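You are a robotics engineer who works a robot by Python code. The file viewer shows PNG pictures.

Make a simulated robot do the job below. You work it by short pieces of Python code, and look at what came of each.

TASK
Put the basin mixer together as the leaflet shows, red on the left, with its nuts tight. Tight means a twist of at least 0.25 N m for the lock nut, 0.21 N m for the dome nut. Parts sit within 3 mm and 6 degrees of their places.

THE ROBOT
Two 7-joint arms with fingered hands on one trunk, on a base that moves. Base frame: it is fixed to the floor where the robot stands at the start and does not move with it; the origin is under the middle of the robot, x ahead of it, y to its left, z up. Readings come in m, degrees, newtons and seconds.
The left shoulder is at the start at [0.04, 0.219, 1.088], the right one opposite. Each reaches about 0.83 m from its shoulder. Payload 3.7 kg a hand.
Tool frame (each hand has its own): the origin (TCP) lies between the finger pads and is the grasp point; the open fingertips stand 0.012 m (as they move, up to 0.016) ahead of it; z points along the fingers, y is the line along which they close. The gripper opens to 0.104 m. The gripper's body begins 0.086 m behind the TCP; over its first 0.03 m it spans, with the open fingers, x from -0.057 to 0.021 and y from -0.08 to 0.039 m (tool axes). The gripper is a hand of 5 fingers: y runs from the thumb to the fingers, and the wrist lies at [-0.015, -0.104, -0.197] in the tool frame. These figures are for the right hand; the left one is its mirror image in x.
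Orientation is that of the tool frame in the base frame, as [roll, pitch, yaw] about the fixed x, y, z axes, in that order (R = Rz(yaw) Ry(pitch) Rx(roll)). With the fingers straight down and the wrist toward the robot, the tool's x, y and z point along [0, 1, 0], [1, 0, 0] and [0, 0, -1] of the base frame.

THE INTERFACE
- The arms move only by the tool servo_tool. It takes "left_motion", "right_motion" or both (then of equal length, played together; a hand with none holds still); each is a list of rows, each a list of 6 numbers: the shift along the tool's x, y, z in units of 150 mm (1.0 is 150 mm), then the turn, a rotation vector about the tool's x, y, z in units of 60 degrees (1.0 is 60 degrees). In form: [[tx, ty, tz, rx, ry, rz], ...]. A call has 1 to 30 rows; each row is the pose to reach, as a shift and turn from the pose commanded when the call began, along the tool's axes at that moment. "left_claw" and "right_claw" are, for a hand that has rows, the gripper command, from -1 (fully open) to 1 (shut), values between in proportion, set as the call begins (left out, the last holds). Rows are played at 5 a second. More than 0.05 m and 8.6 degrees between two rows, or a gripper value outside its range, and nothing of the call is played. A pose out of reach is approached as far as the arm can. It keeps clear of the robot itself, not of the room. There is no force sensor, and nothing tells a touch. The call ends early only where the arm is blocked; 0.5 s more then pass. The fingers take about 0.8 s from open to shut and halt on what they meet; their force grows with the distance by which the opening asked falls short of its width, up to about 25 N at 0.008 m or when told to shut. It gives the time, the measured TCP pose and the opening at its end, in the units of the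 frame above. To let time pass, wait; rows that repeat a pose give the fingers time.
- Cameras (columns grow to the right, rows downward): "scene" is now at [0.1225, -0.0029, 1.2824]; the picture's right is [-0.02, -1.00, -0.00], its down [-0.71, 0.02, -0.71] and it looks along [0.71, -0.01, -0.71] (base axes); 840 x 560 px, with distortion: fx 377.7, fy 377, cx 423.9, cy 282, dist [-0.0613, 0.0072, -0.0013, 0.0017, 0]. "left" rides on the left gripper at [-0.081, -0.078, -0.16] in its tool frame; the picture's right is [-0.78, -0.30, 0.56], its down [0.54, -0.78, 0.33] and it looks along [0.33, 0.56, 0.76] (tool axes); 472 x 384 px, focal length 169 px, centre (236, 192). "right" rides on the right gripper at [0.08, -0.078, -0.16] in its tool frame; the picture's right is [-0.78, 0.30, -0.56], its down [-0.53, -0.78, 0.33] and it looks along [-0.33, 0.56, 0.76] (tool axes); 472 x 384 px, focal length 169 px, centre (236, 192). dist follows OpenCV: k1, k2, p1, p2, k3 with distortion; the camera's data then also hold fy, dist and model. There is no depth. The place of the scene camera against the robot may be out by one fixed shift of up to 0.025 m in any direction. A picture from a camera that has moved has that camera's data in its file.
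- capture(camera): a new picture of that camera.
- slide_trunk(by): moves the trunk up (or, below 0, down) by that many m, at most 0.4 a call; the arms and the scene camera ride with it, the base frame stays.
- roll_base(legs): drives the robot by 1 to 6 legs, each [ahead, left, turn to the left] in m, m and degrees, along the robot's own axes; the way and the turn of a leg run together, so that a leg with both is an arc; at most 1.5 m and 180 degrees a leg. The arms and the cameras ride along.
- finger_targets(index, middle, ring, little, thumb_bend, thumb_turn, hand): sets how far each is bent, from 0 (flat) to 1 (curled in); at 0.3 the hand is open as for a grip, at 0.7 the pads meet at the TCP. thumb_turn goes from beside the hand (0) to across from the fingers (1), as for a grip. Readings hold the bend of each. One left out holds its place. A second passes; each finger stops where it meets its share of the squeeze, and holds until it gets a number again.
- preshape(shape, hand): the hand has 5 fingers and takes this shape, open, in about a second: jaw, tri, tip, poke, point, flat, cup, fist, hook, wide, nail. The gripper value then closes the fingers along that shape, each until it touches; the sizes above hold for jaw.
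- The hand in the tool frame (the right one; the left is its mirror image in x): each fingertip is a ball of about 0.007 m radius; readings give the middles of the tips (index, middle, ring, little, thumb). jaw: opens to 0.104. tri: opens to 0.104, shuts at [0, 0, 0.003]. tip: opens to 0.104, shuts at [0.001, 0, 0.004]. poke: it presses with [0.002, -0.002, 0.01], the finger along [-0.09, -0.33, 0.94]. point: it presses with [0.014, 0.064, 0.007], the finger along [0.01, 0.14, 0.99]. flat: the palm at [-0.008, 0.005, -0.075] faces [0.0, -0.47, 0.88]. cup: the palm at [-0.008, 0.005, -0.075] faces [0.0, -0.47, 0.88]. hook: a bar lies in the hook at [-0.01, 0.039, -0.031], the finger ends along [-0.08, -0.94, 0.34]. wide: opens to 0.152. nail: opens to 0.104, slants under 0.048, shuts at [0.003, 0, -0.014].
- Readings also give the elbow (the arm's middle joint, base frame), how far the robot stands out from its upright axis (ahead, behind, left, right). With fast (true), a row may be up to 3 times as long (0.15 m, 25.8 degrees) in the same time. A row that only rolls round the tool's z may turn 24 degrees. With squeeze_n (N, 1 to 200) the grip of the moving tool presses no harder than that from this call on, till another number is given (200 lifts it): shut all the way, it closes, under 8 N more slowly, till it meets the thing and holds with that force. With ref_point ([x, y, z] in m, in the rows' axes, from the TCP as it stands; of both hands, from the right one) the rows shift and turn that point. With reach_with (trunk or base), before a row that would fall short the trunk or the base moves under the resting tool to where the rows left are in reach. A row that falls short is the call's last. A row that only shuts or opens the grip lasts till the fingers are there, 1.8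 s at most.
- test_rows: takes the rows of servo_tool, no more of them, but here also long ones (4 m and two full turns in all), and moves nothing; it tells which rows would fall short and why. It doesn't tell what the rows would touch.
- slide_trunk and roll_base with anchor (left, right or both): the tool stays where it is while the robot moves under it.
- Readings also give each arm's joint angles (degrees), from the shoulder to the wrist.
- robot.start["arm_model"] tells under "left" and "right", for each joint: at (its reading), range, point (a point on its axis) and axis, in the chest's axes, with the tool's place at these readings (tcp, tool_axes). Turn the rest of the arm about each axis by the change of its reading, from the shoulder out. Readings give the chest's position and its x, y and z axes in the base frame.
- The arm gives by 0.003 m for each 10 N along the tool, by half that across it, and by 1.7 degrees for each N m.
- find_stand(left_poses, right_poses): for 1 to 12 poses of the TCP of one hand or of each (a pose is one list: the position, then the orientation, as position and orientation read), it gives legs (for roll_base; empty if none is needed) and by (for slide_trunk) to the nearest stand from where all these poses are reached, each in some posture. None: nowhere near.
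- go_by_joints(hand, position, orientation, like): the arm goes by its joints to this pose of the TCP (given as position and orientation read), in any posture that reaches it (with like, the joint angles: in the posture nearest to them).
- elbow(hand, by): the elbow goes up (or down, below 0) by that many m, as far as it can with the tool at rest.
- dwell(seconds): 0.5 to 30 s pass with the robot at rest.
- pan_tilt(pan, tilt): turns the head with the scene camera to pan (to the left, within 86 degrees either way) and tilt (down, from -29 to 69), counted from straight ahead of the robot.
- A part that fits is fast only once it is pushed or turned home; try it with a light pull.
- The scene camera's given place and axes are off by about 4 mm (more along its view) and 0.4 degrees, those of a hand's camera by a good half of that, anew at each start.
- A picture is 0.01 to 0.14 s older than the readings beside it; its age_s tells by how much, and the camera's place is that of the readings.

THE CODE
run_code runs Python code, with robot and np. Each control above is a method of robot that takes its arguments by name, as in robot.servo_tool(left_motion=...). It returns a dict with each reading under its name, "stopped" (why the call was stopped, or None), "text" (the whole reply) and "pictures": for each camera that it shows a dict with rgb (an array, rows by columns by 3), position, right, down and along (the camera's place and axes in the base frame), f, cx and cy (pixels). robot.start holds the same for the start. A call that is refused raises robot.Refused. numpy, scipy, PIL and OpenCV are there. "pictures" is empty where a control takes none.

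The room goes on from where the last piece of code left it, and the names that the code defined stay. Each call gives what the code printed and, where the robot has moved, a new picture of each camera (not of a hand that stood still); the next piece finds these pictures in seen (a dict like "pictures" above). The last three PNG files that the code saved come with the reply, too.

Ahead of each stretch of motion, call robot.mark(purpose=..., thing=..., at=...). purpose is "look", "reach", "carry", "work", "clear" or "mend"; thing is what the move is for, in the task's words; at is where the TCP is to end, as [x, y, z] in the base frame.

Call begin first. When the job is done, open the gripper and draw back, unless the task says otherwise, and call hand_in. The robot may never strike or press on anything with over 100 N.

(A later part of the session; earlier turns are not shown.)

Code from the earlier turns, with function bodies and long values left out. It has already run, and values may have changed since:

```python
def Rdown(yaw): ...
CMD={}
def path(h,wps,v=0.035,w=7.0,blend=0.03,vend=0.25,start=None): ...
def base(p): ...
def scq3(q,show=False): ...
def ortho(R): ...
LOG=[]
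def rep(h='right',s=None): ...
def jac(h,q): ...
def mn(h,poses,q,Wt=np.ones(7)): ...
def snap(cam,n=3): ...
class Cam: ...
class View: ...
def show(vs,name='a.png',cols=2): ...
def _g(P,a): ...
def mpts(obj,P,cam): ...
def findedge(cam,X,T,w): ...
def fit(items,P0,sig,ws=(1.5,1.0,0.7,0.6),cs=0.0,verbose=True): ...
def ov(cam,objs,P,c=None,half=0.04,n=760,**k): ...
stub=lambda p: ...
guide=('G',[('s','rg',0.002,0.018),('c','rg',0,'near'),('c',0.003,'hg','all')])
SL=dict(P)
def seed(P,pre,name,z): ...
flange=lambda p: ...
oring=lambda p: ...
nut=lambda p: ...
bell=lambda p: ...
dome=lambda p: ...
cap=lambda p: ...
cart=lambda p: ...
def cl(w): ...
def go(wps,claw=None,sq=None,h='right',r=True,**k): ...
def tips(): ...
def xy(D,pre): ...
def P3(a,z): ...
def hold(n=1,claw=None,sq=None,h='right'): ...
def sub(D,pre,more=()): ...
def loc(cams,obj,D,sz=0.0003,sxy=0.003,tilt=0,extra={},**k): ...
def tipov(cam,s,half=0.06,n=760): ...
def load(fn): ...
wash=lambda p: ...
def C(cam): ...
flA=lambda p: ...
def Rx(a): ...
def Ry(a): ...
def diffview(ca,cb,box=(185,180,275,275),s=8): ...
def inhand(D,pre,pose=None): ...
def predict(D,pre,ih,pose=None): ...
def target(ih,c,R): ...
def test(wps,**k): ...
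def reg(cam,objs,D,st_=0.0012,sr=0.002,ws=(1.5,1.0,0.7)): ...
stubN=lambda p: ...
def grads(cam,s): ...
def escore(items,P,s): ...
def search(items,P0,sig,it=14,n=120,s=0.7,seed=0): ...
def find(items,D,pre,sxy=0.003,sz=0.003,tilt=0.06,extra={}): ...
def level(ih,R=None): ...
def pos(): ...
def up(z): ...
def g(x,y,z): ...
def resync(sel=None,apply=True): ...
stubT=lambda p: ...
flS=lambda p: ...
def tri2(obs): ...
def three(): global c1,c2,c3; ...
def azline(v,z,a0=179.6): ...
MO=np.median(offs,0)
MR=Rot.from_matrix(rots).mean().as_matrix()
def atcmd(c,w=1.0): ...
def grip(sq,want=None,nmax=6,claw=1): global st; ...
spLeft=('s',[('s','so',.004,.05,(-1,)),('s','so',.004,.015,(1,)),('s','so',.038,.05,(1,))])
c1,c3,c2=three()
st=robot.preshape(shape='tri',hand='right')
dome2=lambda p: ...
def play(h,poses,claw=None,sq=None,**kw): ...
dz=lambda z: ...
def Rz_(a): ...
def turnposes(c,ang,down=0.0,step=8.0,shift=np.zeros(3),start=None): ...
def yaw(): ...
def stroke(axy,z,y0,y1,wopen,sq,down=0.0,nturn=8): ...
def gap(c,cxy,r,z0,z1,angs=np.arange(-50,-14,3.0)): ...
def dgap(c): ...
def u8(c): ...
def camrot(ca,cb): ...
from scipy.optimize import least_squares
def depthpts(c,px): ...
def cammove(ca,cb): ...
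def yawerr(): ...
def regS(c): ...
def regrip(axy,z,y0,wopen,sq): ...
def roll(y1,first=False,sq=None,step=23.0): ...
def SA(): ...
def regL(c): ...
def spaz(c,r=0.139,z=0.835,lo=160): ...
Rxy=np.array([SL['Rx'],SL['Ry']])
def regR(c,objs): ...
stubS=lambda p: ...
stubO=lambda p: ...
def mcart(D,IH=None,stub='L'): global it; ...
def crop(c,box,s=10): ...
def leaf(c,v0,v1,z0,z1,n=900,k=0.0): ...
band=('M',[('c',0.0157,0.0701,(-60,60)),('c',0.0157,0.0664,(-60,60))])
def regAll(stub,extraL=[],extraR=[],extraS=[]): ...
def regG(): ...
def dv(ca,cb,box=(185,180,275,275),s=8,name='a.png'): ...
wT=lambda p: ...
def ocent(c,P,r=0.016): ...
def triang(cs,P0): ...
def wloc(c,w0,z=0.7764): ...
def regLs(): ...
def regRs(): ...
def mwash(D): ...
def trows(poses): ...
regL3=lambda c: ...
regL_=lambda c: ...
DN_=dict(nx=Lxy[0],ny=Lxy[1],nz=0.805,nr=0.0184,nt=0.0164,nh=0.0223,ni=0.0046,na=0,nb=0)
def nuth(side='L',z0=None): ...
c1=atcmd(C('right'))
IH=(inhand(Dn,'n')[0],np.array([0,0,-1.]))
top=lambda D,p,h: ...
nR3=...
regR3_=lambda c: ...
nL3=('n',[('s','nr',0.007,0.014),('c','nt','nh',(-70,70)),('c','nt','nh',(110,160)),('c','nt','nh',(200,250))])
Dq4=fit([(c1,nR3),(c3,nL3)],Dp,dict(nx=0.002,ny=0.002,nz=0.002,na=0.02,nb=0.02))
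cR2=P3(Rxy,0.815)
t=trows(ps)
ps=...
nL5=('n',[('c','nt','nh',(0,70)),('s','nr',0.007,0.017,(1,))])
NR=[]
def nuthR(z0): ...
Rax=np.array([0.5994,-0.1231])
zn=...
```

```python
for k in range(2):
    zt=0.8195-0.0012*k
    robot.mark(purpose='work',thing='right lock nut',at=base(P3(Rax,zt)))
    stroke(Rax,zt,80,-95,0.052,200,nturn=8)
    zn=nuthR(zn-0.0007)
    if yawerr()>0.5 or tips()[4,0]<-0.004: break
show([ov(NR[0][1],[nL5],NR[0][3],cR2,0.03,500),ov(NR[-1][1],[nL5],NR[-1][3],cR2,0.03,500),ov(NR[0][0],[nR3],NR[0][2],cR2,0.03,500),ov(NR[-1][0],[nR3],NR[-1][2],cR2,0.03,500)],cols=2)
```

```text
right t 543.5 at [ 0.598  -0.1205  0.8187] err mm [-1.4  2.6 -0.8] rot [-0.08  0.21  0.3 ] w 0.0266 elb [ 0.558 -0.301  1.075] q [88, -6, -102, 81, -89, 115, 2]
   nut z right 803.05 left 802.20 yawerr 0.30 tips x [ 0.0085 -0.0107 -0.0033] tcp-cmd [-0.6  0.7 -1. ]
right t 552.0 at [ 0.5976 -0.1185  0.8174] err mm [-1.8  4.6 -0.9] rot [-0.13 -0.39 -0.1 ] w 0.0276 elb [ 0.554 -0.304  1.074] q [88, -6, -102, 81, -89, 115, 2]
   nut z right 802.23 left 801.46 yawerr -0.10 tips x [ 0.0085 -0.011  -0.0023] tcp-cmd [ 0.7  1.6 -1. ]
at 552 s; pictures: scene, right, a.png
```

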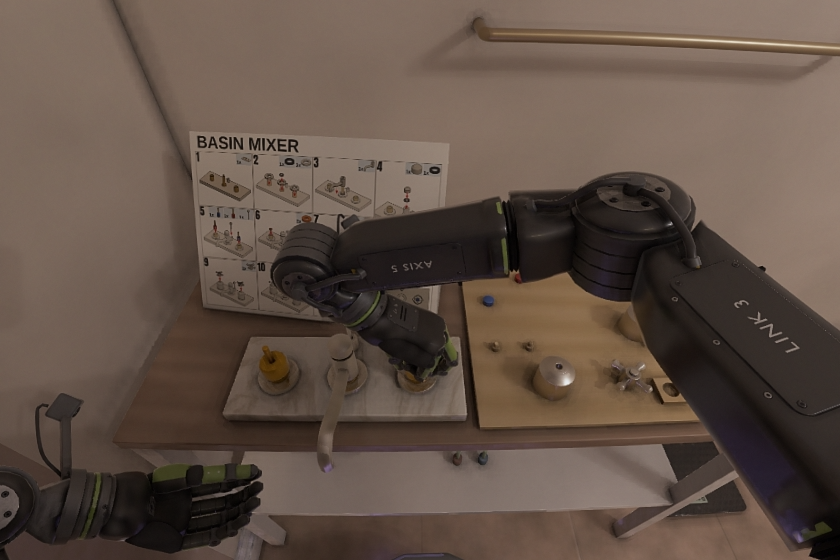

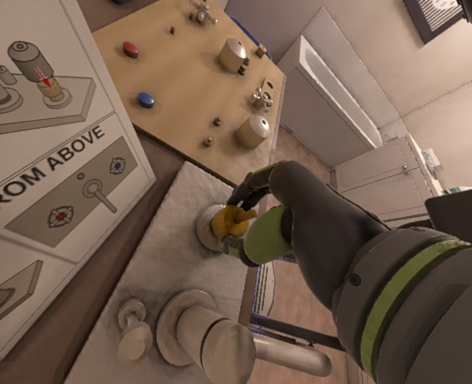

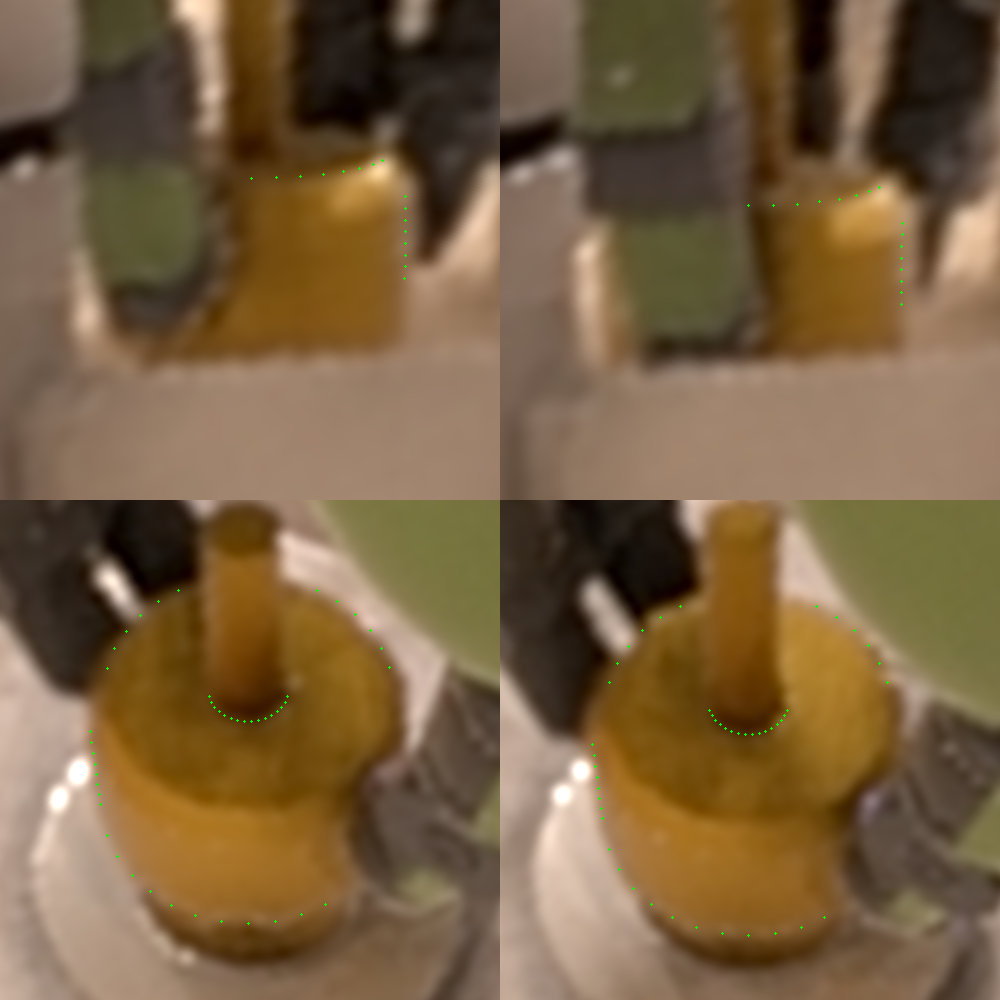

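```python
zt=0.8168
robot.mark(purpose='work',thing='right lock nut',at=base(P3(Rax,zt)))
stroke(Rax,zt,80,-95,0.052,200,nturn=8)
zn=nuthR(zn-0.0007); print(tips()[[0,1,4]])
```

```text
right t 559.8 at [ 0.5964 -0.122   0.8166] err mm [-3.   1.1 -0.2] rot [-0.4   0.03  0.1 ] w 0.0265 elb [ 0.556 -0.303  1.074] q [88, -6, -101, 81, -89, 116, 2]
   nut z right 801.65 left 800.84 yawerr 0.10 tips x [ 0.0091 -0.009  -0.0017] tcp-cmd [-1.3 -0.5 -0.6]
[[ 0.0091  0.021   0.0044]
 [-0.009   0.0199  0.0045]
 [-0.0017 -0.0242  0.0035]]
at 560 s; pictures: scene
```

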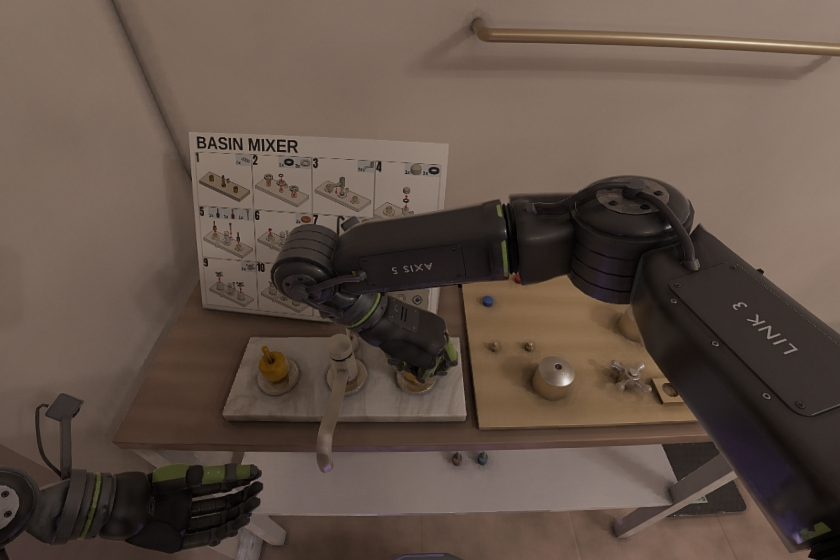

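```python
Rax=np.array([0.5995,-0.1230]); zt=0.815
axy=Rax+0.0012*Rdown(75)[:2,0]
robot.mark(purpose='work',thing='right lock nut',at=base(P3(Rax,zt)))
regrip(axy,zt,75,0.052,200)
play('right',[CMD['right']]+turnposes(P3(Rax,zt),-75,step=8.4),claw=1,sq=200); rep(); print(yaw(),tips()[[0,1,4],0],yawerr())
for k in range(4):
    if yawerr()>0.45 or tips()[4,0]<-0.005: break
    play('right',turnposes(P3(Rax,zt),-16.5,step=8.4)); rep(); print(yaw(),tips()[[0,1,4],0],yawerr())
print(tips()[[0,1,4]])
cg=atcmd(C('right')); c3=C('left'); regR3_(c3)
d=fit([(c3,nL3)],{**DN_,'nx':0.5985,'ny':-0.1226,'nz':0.8005},dict(nx=0.0003,ny=0.0003,nz=0.001),ws=(1.0,0.7,0.6))
show([ov(c3,[nL3],d,cR2,0.03,600),View(cg,cR2,0.03,600)])
```

```text
right t 566.8 at [ 0.598  -0.1201  0.8138] err mm [-1.5  1.7 -1.2] rot [ 0.1 -0.2  0.5] w 0.0268 elb [ 0.555 -0.406  1.111] q [96, 13, -110, 120, -131, 84, -65]
-1.8437381653329783e-14 [ 0.0106 -0.0082 -0.0035] 0.4998248324539293
[[ 0.0106  0.0215  0.0048]
 [-0.0082  0.0213  0.0042]
 [-0.0035 -0.0234  0.0014]]
reg left [-0.5 -1.8  0.1 -0.8  0.4  0.4] med 0.30 n 193/216
nx=598.3(0.2) ny=-122.7(0.3) nz=800.0(0.2) | med res 0.20 px
at 567 s; pictures: scene, right, a.png
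```

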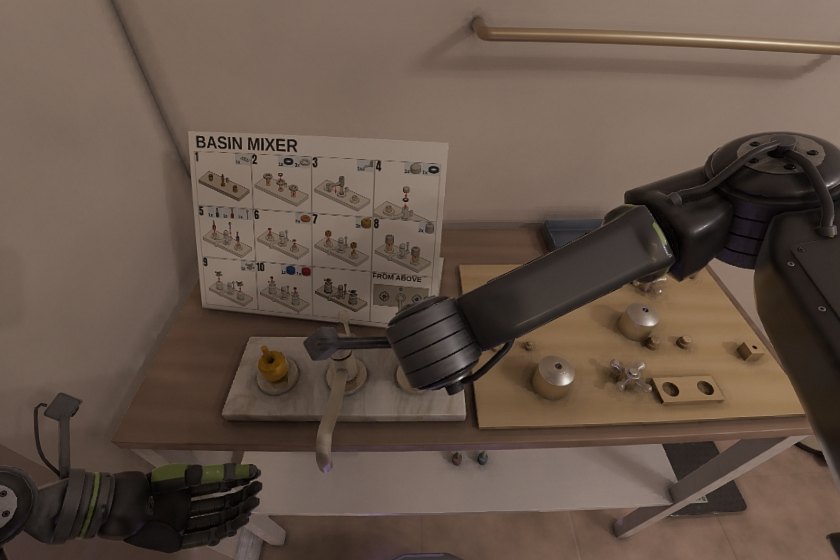

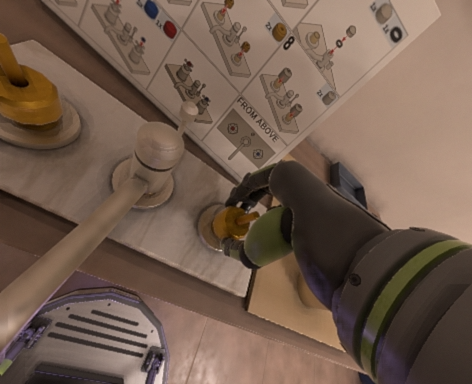

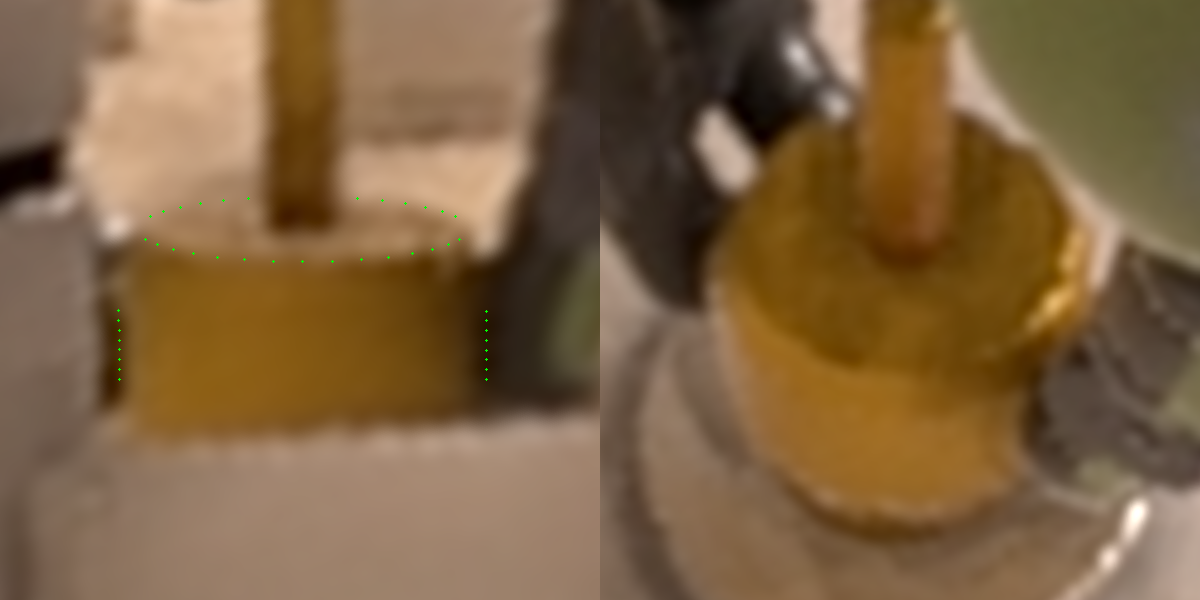

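```python
play('right',turnposes(P3(Rax,zt),-16.5,step=8.4)); rep(); print(yaw(),tips()[[0,1,4]],yawerr())
```

```text
right t 567.7 at [ 0.5982 -0.1201  0.8139] err mm [-1.7  1.7 -1.1] rot [-0.02 -0.41  0.5 ] w 0.0266 elb [ 0.559 -0.382  1.101] q [94, 8, -108, 116, -125, 95, -53]
-16.500000000000025 [[ 0.0106  0.0215  0.0048]
 [-0.0082  0.0213  0.0042]
 [-0.0035 -0.0234  0.0014]] 0.4996487764376302
at 568 s; pictures: scene, right
```

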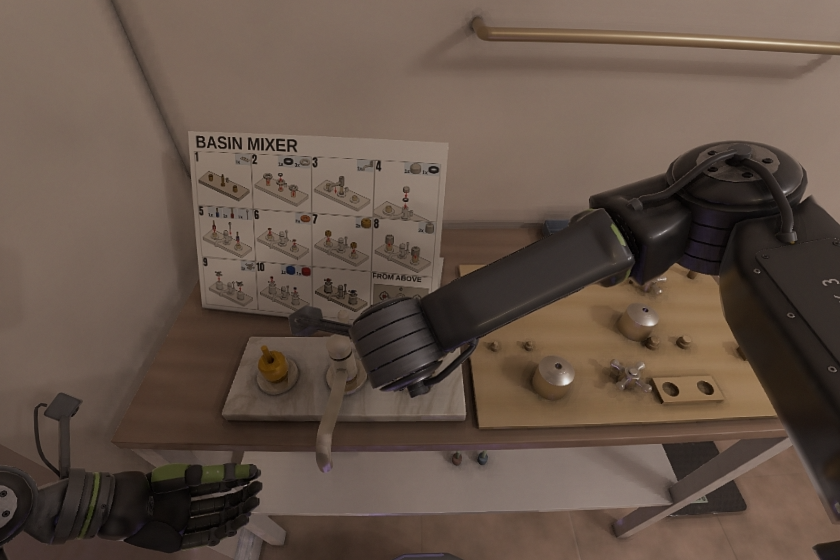

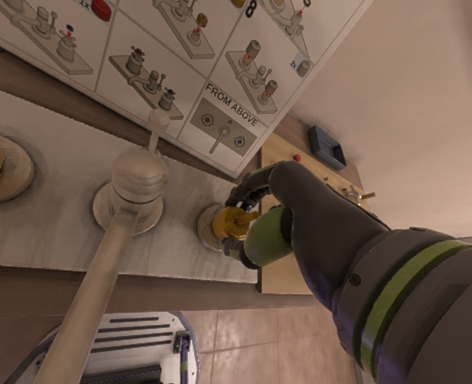

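```python
for k in range(3):
    play('right',turnposes(P3(Rax,zt),-21,step=8.4)); rep(); print(yaw(),tips()[[0,1,4]].ravel(),yawerr())
    if yawerr()>0.75 or tips()[4,0]<-0.0065: break
cg=atcmd(C('right'))
```

```text
right t 568.8 at [ 0.5976 -0.1229  0.8146] err mm [-2.6 -0.8 -0.4] rot [ 0.06 -0.42  0.6 ] w 0.0259 elb [ 0.56  -0.349  1.093] q [92, 2, -106, 108, -116, 104, -37]
-37.50000000000002 [ 0.0083  0.0214  0.0028 -0.009   0.0203  0.0027 -0.0006 -0.0238  0.0024] 0.5992118602798862
right t 569.8 at [ 0.5953 -0.1244  0.8139] err mm [-5.2 -2.  -1.1] rot [-0.36  0.01  0.6 ] w 0.0258 elb [ 0.556 -0.328  1.081] q [89, -2, -104, 98, -107, 111, -23]
-58.50000000000003 [ 0.0086  0.0222  0.004  -0.0096  0.0183  0.0027 -0.0031 -0.0244  0.0019] 0.6005216187593972
right t 570.9 at [ 0.5995 -0.1244  0.8156] err mm [-1.2 -1.6  0.6] rot [-0.42 -0.48 -0.2 ] w 0.0115 elb [ 0.555 -0.314  1.073] q [87, -4, -101, 87, -98, 116, -9]
-79.50000000000001 [ 0.0079  0.0099  0.0018 -0.0093 -0.0004 -0.0025  0.0055  0.0018 -0.0043] -0.20174324771500382
at 571 s; pictures: scene, right
```

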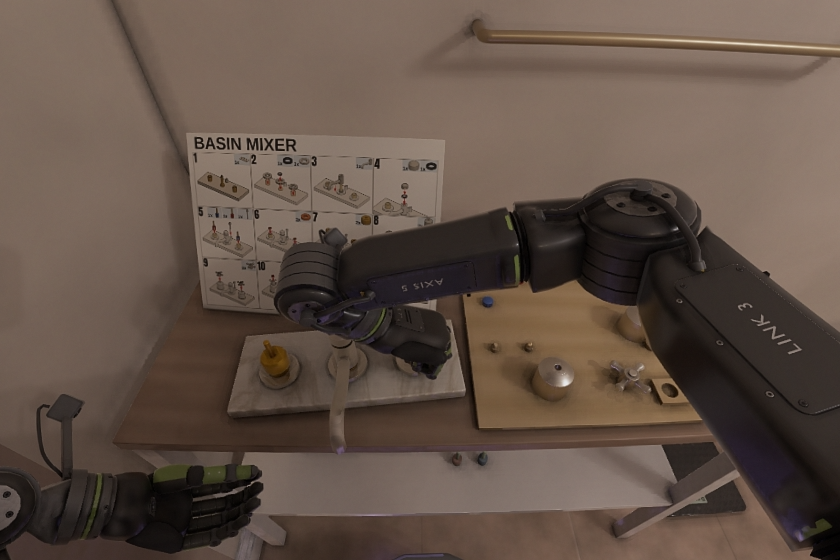

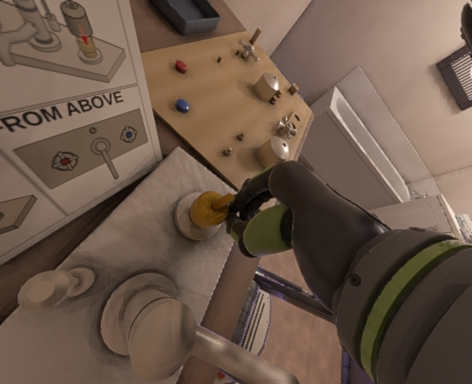

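```python
three(); print(SL); print(flS('L'),stubO('L'),guide,band,spLeft)
show([View(c2,P3((0.61,-0.03),0.7795),0.2,800,top=True),View(atcmd(c1),P3((0.63,-0.08),0.7795),0.13,800,top=True)])
show([View(c3,P3((0.61,-0.03),0.81),0.13,1000)],name='b.png')
```

```text
{'Lx': np.float64(0.6000188072628169), 'Ly': np.float64(0.08030873049823506), 'Lz': np.float64(0.779464753458896), 'Mx': np.float64(0.599096236103753), 'My': np.float64(-0.020802554235561543), 'Mz': np.float64(0.7796020801102991), 'Rx': np.float64(0.5985564017559306), 'Ry': np.float64(-0.12243467963884336), 'Rz': np.float64(0.7793657312893084), 'Gx': np.float64(0.6548477296578383), 'Gy': np.float64(-0.02177267702160515), 'Gz': np.float64(0.7793694056758473), 'ri': np.float64(0.010882789904873867), 'ro': np.float64(0.0145878067088596), 'hs': np.float64(0.029747418561781192), 'rp': np.float64(0.007665389922917068), 'hp': np.float64(0.06600036710274598), 'rc': np.float64(0.014699916276773813), 'rg': np.float64(0.008855074321959424), 'hg': np.float64(0.02158112886383643), 'fi': 0.0151, 'fo': 0.0289, 'fh': 0.0079, 'sx': np.float64(0.599096236103753), 'sy': np.float64(-0.020802554235561543), 'sz': 0.7945, 'sa': 0, 'sb': 0, 'so': np.float64(0.015655650244142418), 'sH': np.float64(0.05196688231691926), 'si': np.float64(0.007940666885426278)}
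('L', [('c', 'fo', 'fh', (-120, 120)), ('c', 'fo', 0, 'near')]) ('L', [('s', 'ro', 0.012, 0.026)]) ('G', [('s', 'rg', 0.002, 0.018), ('c', 'rg', 0, 'near'), ('c', 0.003, 'hg', 'all')]) ('M', [('c', 0.0157, 0.0701, (-60, 60)), ('c', 0.0157, 0.0664, (-60, 60))]) ('s', [('s', 'so', 0.004, 0.05, (-1,)), ('s', 'so', 0.004, 0.015, (1,)), ('s', 'so', 0.038, 0.05, (1,))])
at 571 s; pictures: a.png, b.png
```

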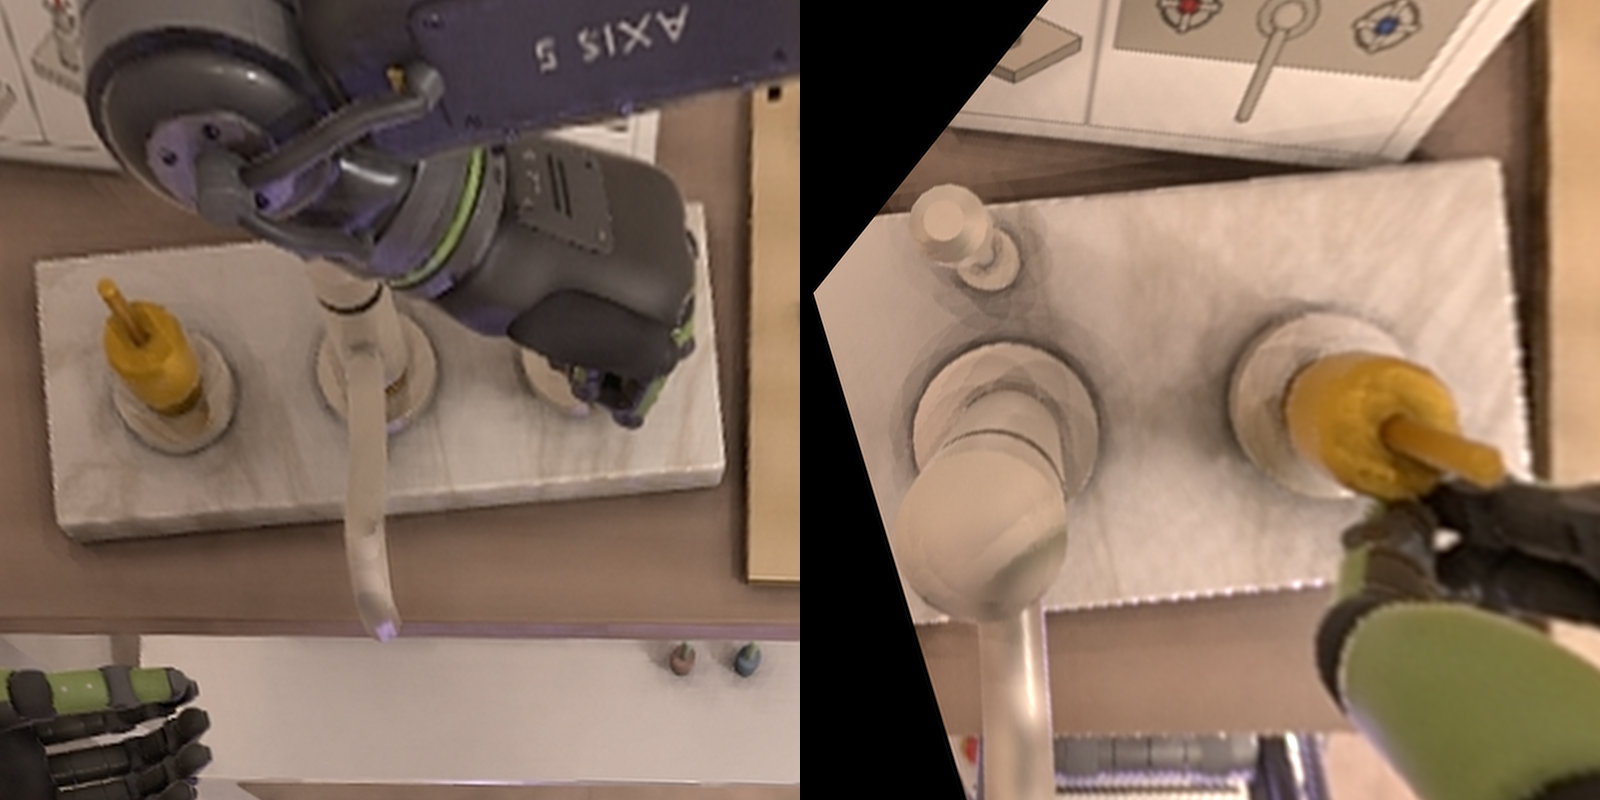

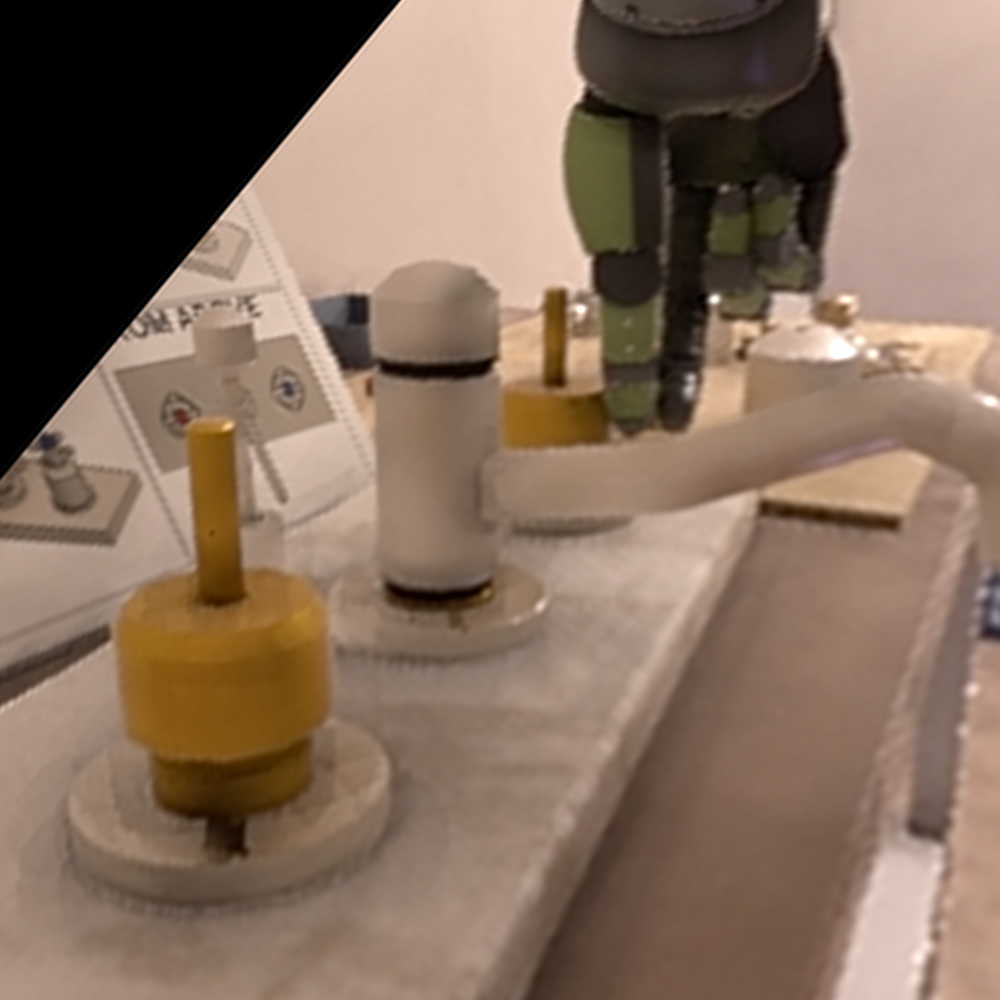

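```python
old=NR[-1][0]
show([View(old,P3((0.69,-0.10),0.762),0.1,750,top=True),View(c1,P3((0.69,-0.10),0.762),0.1,750,top=True)])
SL0=dict(SL)
def slabP(du,dv_,th):
    P=dict(SL0); m=np.array([SL0['Mx'],SL0['My']]); Q=Rz_(th)[:2,:2]
    for k in 'LMRGs':
        q=m+np.array([du,dv_])+Q@(np.array([SL0[k+'x'],SL0[k+'y']])-m); P[k+'x'],P[k+'y']=q
    return P
def fitslab(items,x0,ws=(2.5,2,1.5,1.0,0.7,0.7)):
    x=np.array(x0,float)
    for w in ws:
        P=slabP(x[0]*1e-3,x[1]*1e-3,x[2]); E=[findedge(c,*mpts(o,P,c),w) for c,o in items]
        def res(x):
            P=slabP(x[0]*1e-3,x[1]*1e-3,x[2]); r=np.concatenate([((c.pr(mpts(o,P,c)[0])-q)*n).sum(1)*wt/0.3 for (c,o),(q,n,wt) in zip(items,E)])
            return np.sign(r)*np.sqrt(np.log1p(r*r))
        x=least_squares(res,x,diff_step=1e-4).x
    print('slab',x.round(2)); return x
it2=[(c2,flS('L')),(c2,flS('M'))]; it1=[(c1,flS('R')),(c1,flS('M')),(c1,guide)]; it3=[(c3,flS('L')),(c3,flS('M')),(c3,band),(c3,spLeft)]
xs=[fitslab(i,[20,2,5.5]) for i in (it1,it2,it3)]
xa=fitslab(it1+it2+it3,[20,2,5.5]); P=slabP(xa[0]*1e-3,xa[1]*1e-3,xa[2])
show([ov(c1,[flS('R'),flS('M'),guide],P,P3((0.63,-0.07),0.79),0.1,600),ov(c2,[flS('L'),flS('M'),flS('R')],P,P3((0.62,-0.02),0.79),0.14,600),ov(c3,[flS('L'),flS('M'),band,spLeft],P,P3((0.62,0.02),0.81),0.08,600)],cols=3,name='b.png')
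```

```text
slab [20.24  3.33  6.03]
slab [22.08  1.05  6.89]
slab [22.26  3.21  5.59]
slab [20.33  3.33  6.  ]
at 571 s; pictures: a.png, b.png
```

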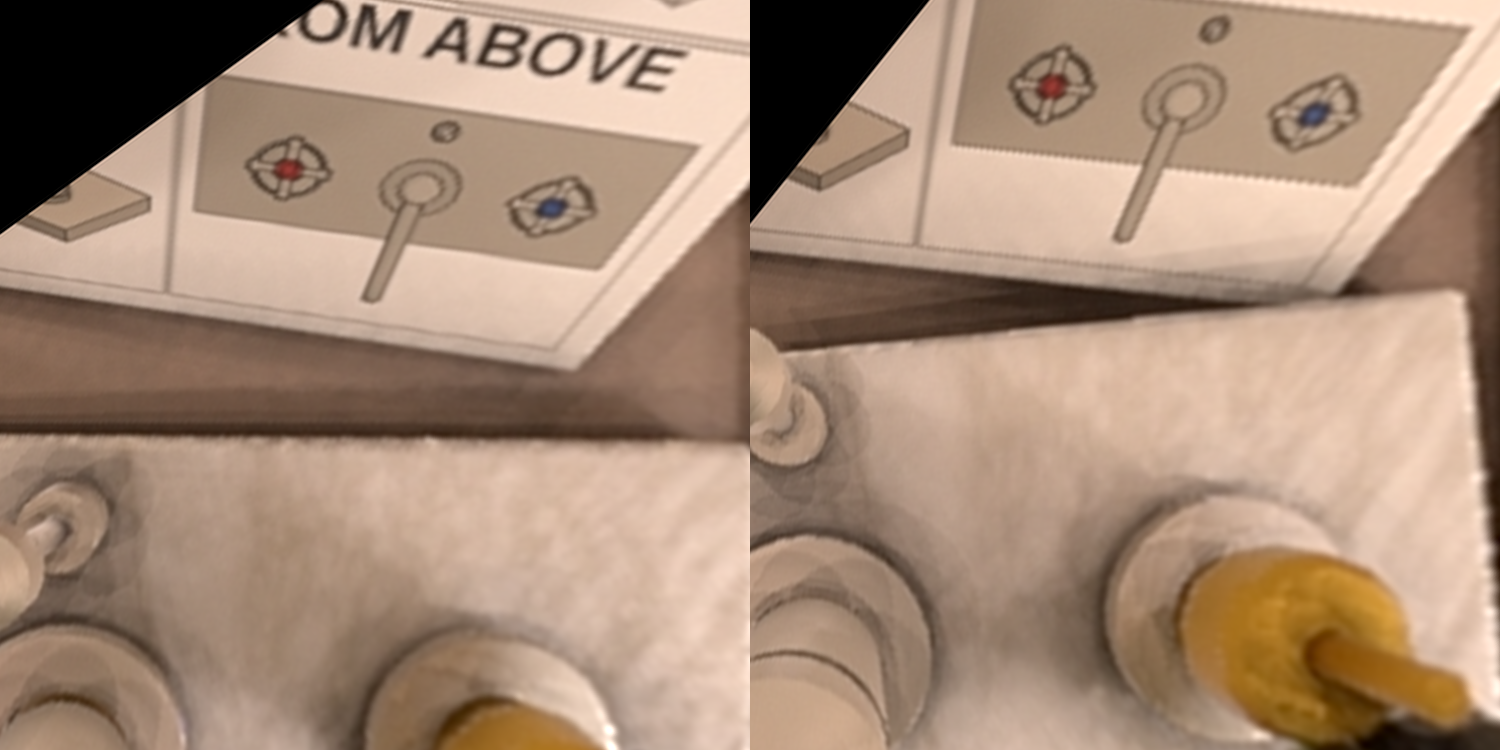

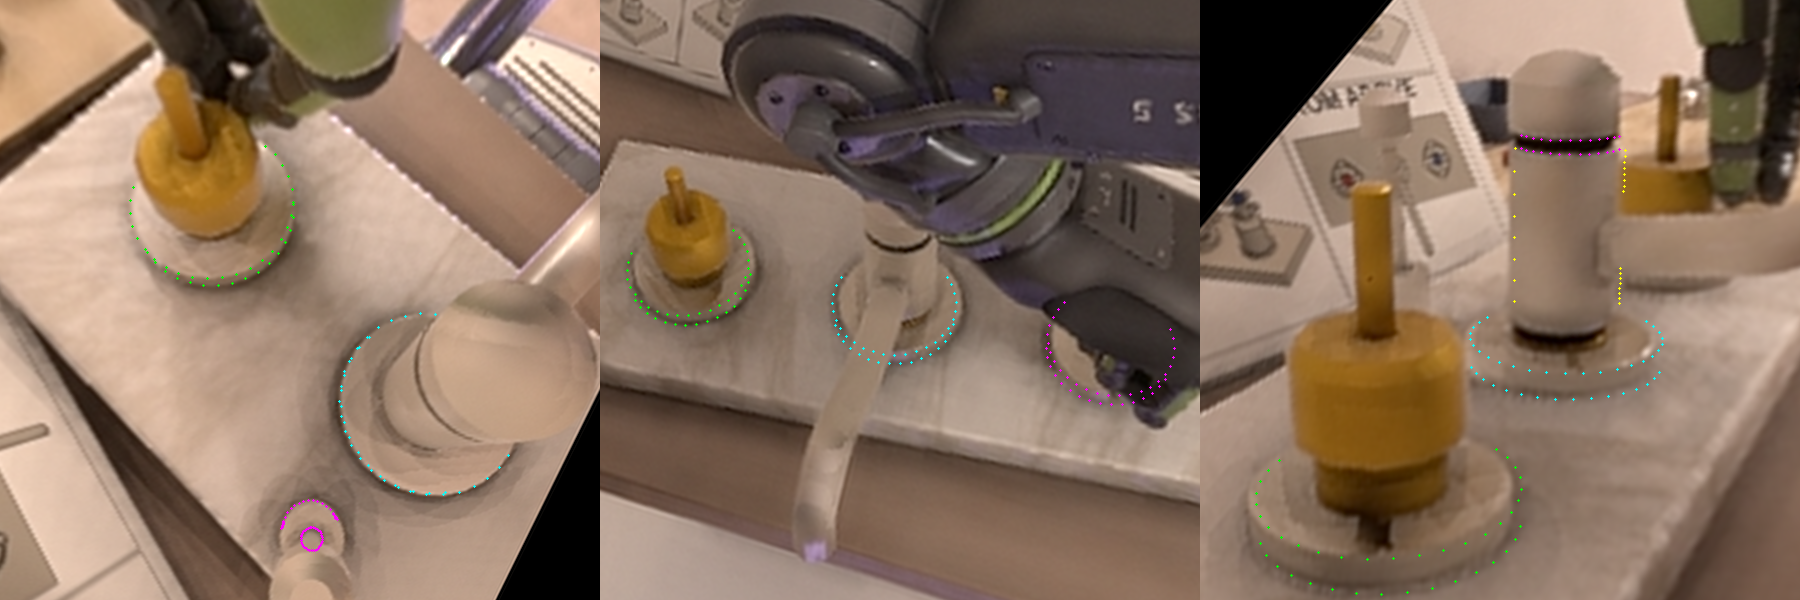

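```python
Rn=np.array([P['Rx'],P['Ry']]); print(Rn)
off=np.array([0.0008,-0.0003])
p0=pos(); R0=CMD['right'][1]
robot.mark(purpose='mend',thing='slab',at=base(P3(Rn+off,0.815)))
go([(p0-0.004*R0[:,0],None,0.002)],claw=cl(0.060))
print(tips()[[0,1,4]])
assert st['right_grip_width']>0.052
wps=[(P3(Rn+off,0.815),Rdown(-68),0.012),(P3(Rn+off,0.815),Rdown(8))]
if test(wps):
    go(wps)
    three(); atcmd(c1); reg(c1,[flS('M'),flS('R'),guide],P,st_=0.003,ws=(2.5,2,1.5,1.0,0.7,0.7))
    print('camera-implied TCP - R', c1.o-(c1.M@MR.T)@MO-P3(Rn,0.815))
    show([View(c1,P3(Rn,0.81),0.05,700),View(c3,P3(Rn,0.81),0.05,700)])
```

```text
[ 0.6295 -0.1186]
right t 572.6 at [ 0.5968 -0.1239  0.8133] err mm [ 0.  -0.4 -1.7] rot [-0.18 -0.13 -0.  ] w 0.0595 elb [ 0.557 -0.315  1.069] q [87, -4, -102, 88, -98, 116, -8]
[[ 0.0088  0.0376  0.0046]
 [-0.0085  0.0367  0.0039]
 [-0.0002 -0.0374  0.0029]]
16 every row is in reach
right t 576.2 at [ 0.6295 -0.1201  0.8145] err mm [-0.8 -1.2 -0.5] rot [-0.28 -0.14 -0.1 ] w 0.0595 elb [ 0.551 -0.418  1.127] q [99, 15, -114, 115, -131, 73, -75]
reg right [-0.8 -0.1  0.5 -0.  -0.   0.2] med 0.33 n 102/150
camera-implied TCP - R [ 0.0001 -0.0003  0.0005]
at 576 s; pictures: scene, right, a.png
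```

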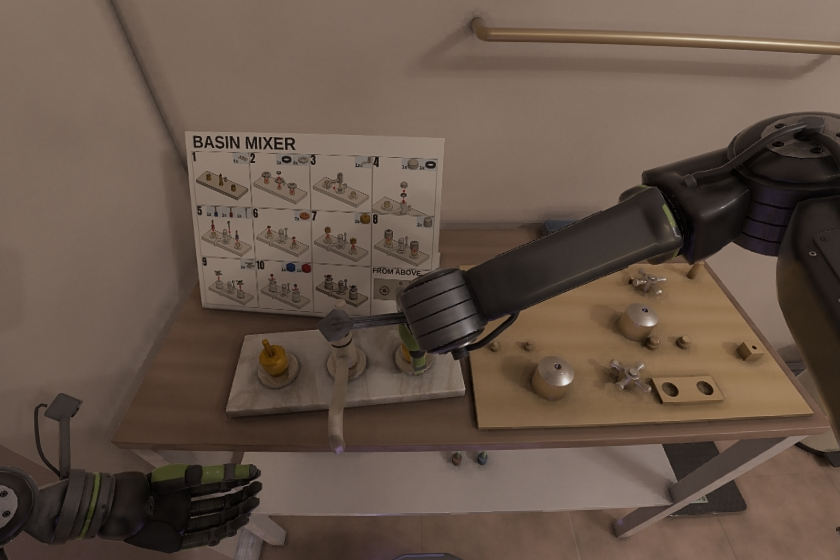

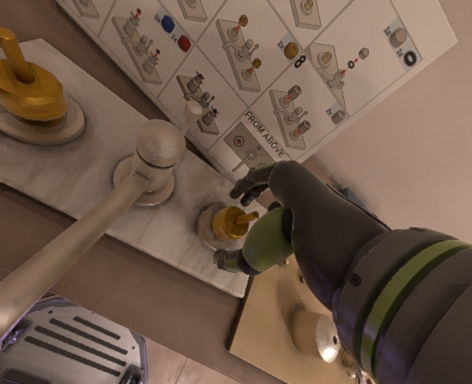

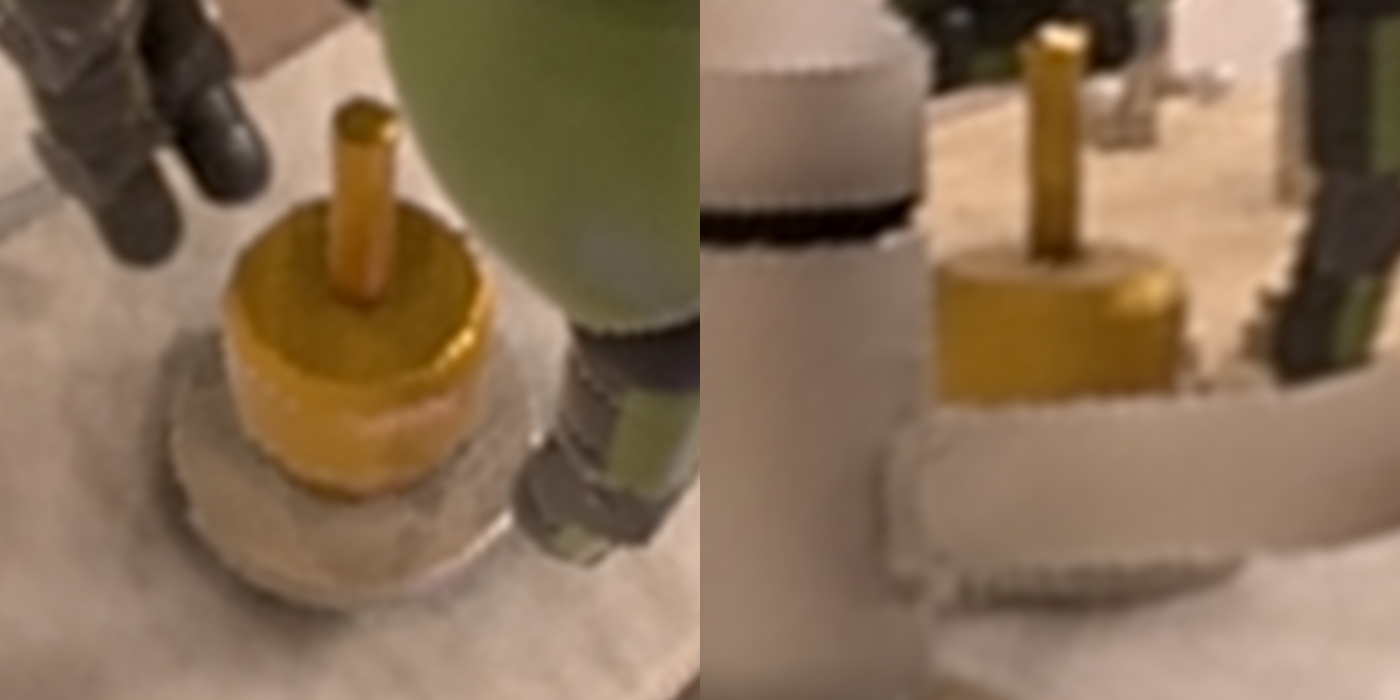

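```python
cpre=c1; Ppre=dict(P)
pT=P3(Rxy+off+[-0.001,0],0.815)
robot.mark(purpose='mend',thing='slab',at=base(pT))
ps=path('right',[(pT,Rdown(0),0.005)])
play('right',[CMD['right']]+ps,claw=1,sq=200); rep(); print(tips()[[0,1,4]],yawerr())
three(); atcmd(c1)
it2=[(c2,flS('L')),(c2,flS('M'))]; it1=[(c1,flS('R')),(c1,flS('M')),(c1,guide)]; it3=[(c3,flS('L')),(c3,flS('M')),(c3,band),(c3,spLeft)]
xs=[fitslab(i,[2,0,0.5],ws=(4,3,2,1.5,1,0.7,0.7)) for i in (it1,it2,it3)]
P=slabP(xs[0][0]*1e-3,xs[0][1]*1e-3,xs[0][2])
show([ov(c1,[flS('R'),flS('M'),guide],P,P3((0.61,-0.07),0.79),0.1,600),ov(c2,[flS('L'),flS('M'),flS('R')],P,P3((0.60,-0.02),0.79),0.14,600),ov(c3,[flS('L'),flS('M'),band,spLeft],P,P3((0.60,0.02),0.81),0.08,600)],cols=3,name='b.png')
```

```text
right t 579.8 at [ 0.6041 -0.1228  0.8151] err mm [ 5.7 -0.1  0.1] rot [-0.2 -0.6  0. ] w 0.0268 elb [ 0.551 -0.401  1.127] q [98, 12, -113, 120, -130, 82, -64]
[[ 0.0108  0.0233  0.0037]
 [-0.0091  0.0246  0.004 ]
 [-0.0013 -0.0213  0.0019]] 0.0010471975512096024
slab [ 1.18 -1.89  1.63]
slab [ 4.46 -2.1   0.86]
slab [5.69 4.39 1.12]
at 580 s; pictures: scene, right, b.png
```

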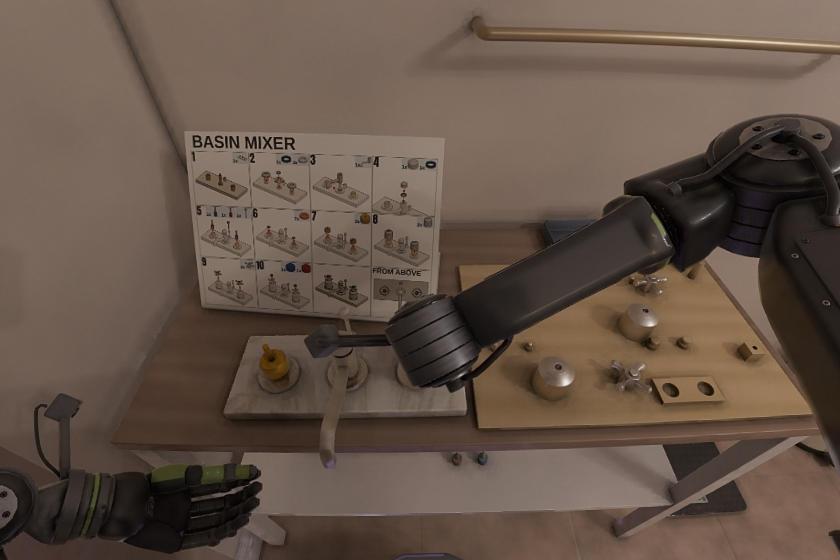

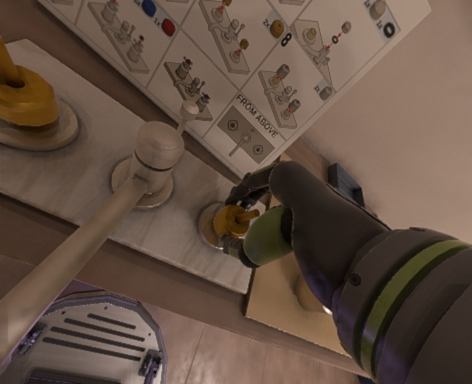

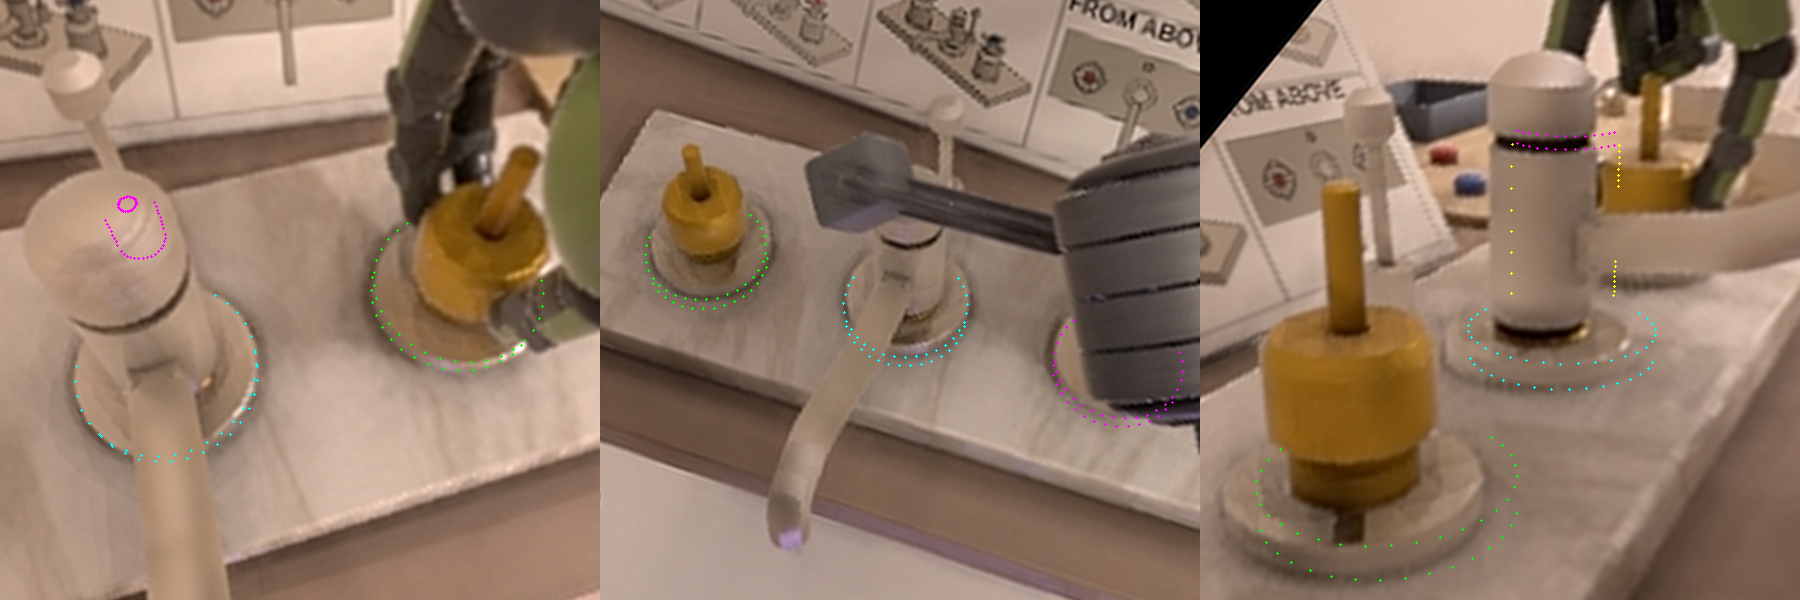

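```python
pT=pos()+np.array([0.007,0,0])
robot.mark(purpose='work',thing='right lock nut',at=base(pT))
play('right',[(pos()+np.array([0.0035,0,0]),Rdown(0)),(pT,Rdown(0)),(pT,Rdown(-11)),(pT,Rdown(-22))]); rep(); print(tips()[[0,1,4]],yawerr())
cg=atcmd(C('right'))
```

```text
right t 581.3 at [ 0.6047 -0.1241  0.8145] err mm [-0.6 -1.4 -0.5] rot [-0.24 -0.33  0.5 ] w 0.0244 elb [ 0.558 -0.371  1.11 ] q [96, 6, -110, 113, -121, 95, -49]
[[ 0.009   0.0209  0.0035]
 [-0.0093  0.0212  0.0036]
 [-0.0054 -0.0234  0.0017]] 0.5003469081383726
at 581 s; pictures: scene, right
```

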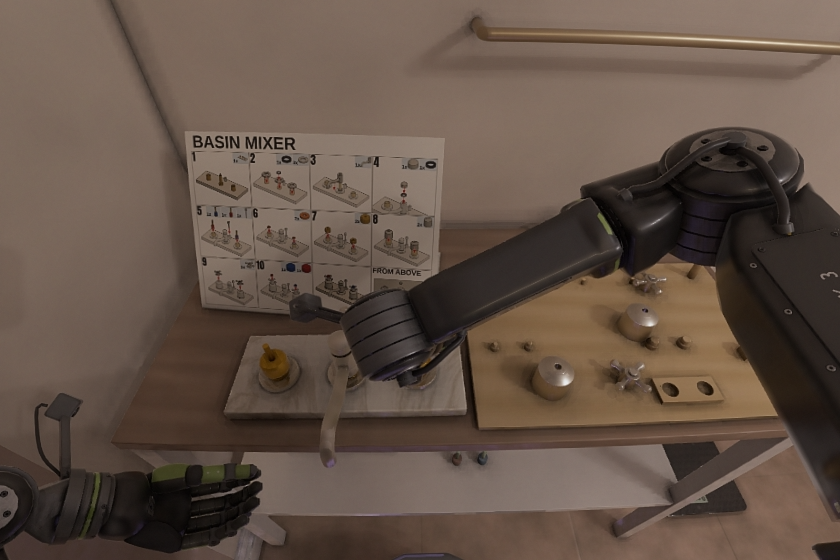

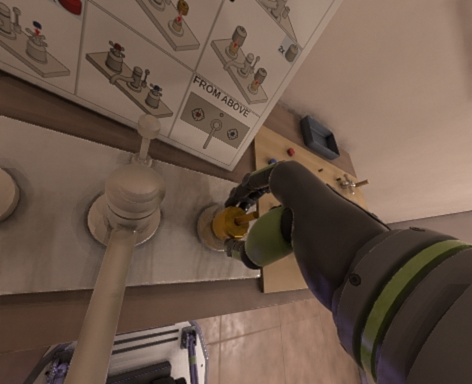

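```python
robot.mark(purpose='clear',thing='right lock nut',at=base(pos()))
hold(2,claw=cl(0.072))
co=atcmd(C('right')); print(yawerr())
cammove(cg,co)
three(); atcmd(c1)
it2=[(c2,flS('L'))]; it1=[(c1,flS('R')),(c1,flS('M'))]; it3=[(c3,flS('L')),(c3,flS('M')),(c3,band),(c3,spLeft)]
xs=[fitslab(i,[6,-1,1],ws=(3,2,1.5,1,0.7,0.7)) for i in (it1,it3)]
P=slabP(xs[0][0]*1e-3,xs[0][1]*1e-3,xs[0][2]); Rn=np.array([P['Rx'],P['Ry']]); print(Rn)
show([View(cpre,P3((Ppre['Rx'],Ppre['Ry']),0.8225),0.025,600,top=True),View(c1,P3(Rn,0.8225),0.025,600,top=True)])
```

```text
right t 582.6 at [ 0.6043 -0.1229  0.8147] err mm [-1.  -0.1 -0.3] rot [-0.3 -0.2 -0.2] w 0.0725 elb [ 0.561 -0.366  1.108] q [95, 6, -110, 112, -121, 95, -48]
-0.19947574122116854
TCP shift mm [-1.32  0.26 -0.46] turn deg (table axes) [-0.162  0.131 -1.074] sd [0.022 0.023 0.025 0.007 0.007 0.008] med 0.107
slab [ 5.88 -2.07  1.13]
slab [6.08 2.12 0.64]
[ 0.6064 -0.1245]
at 583 s; pictures: scene, right, a.png
```

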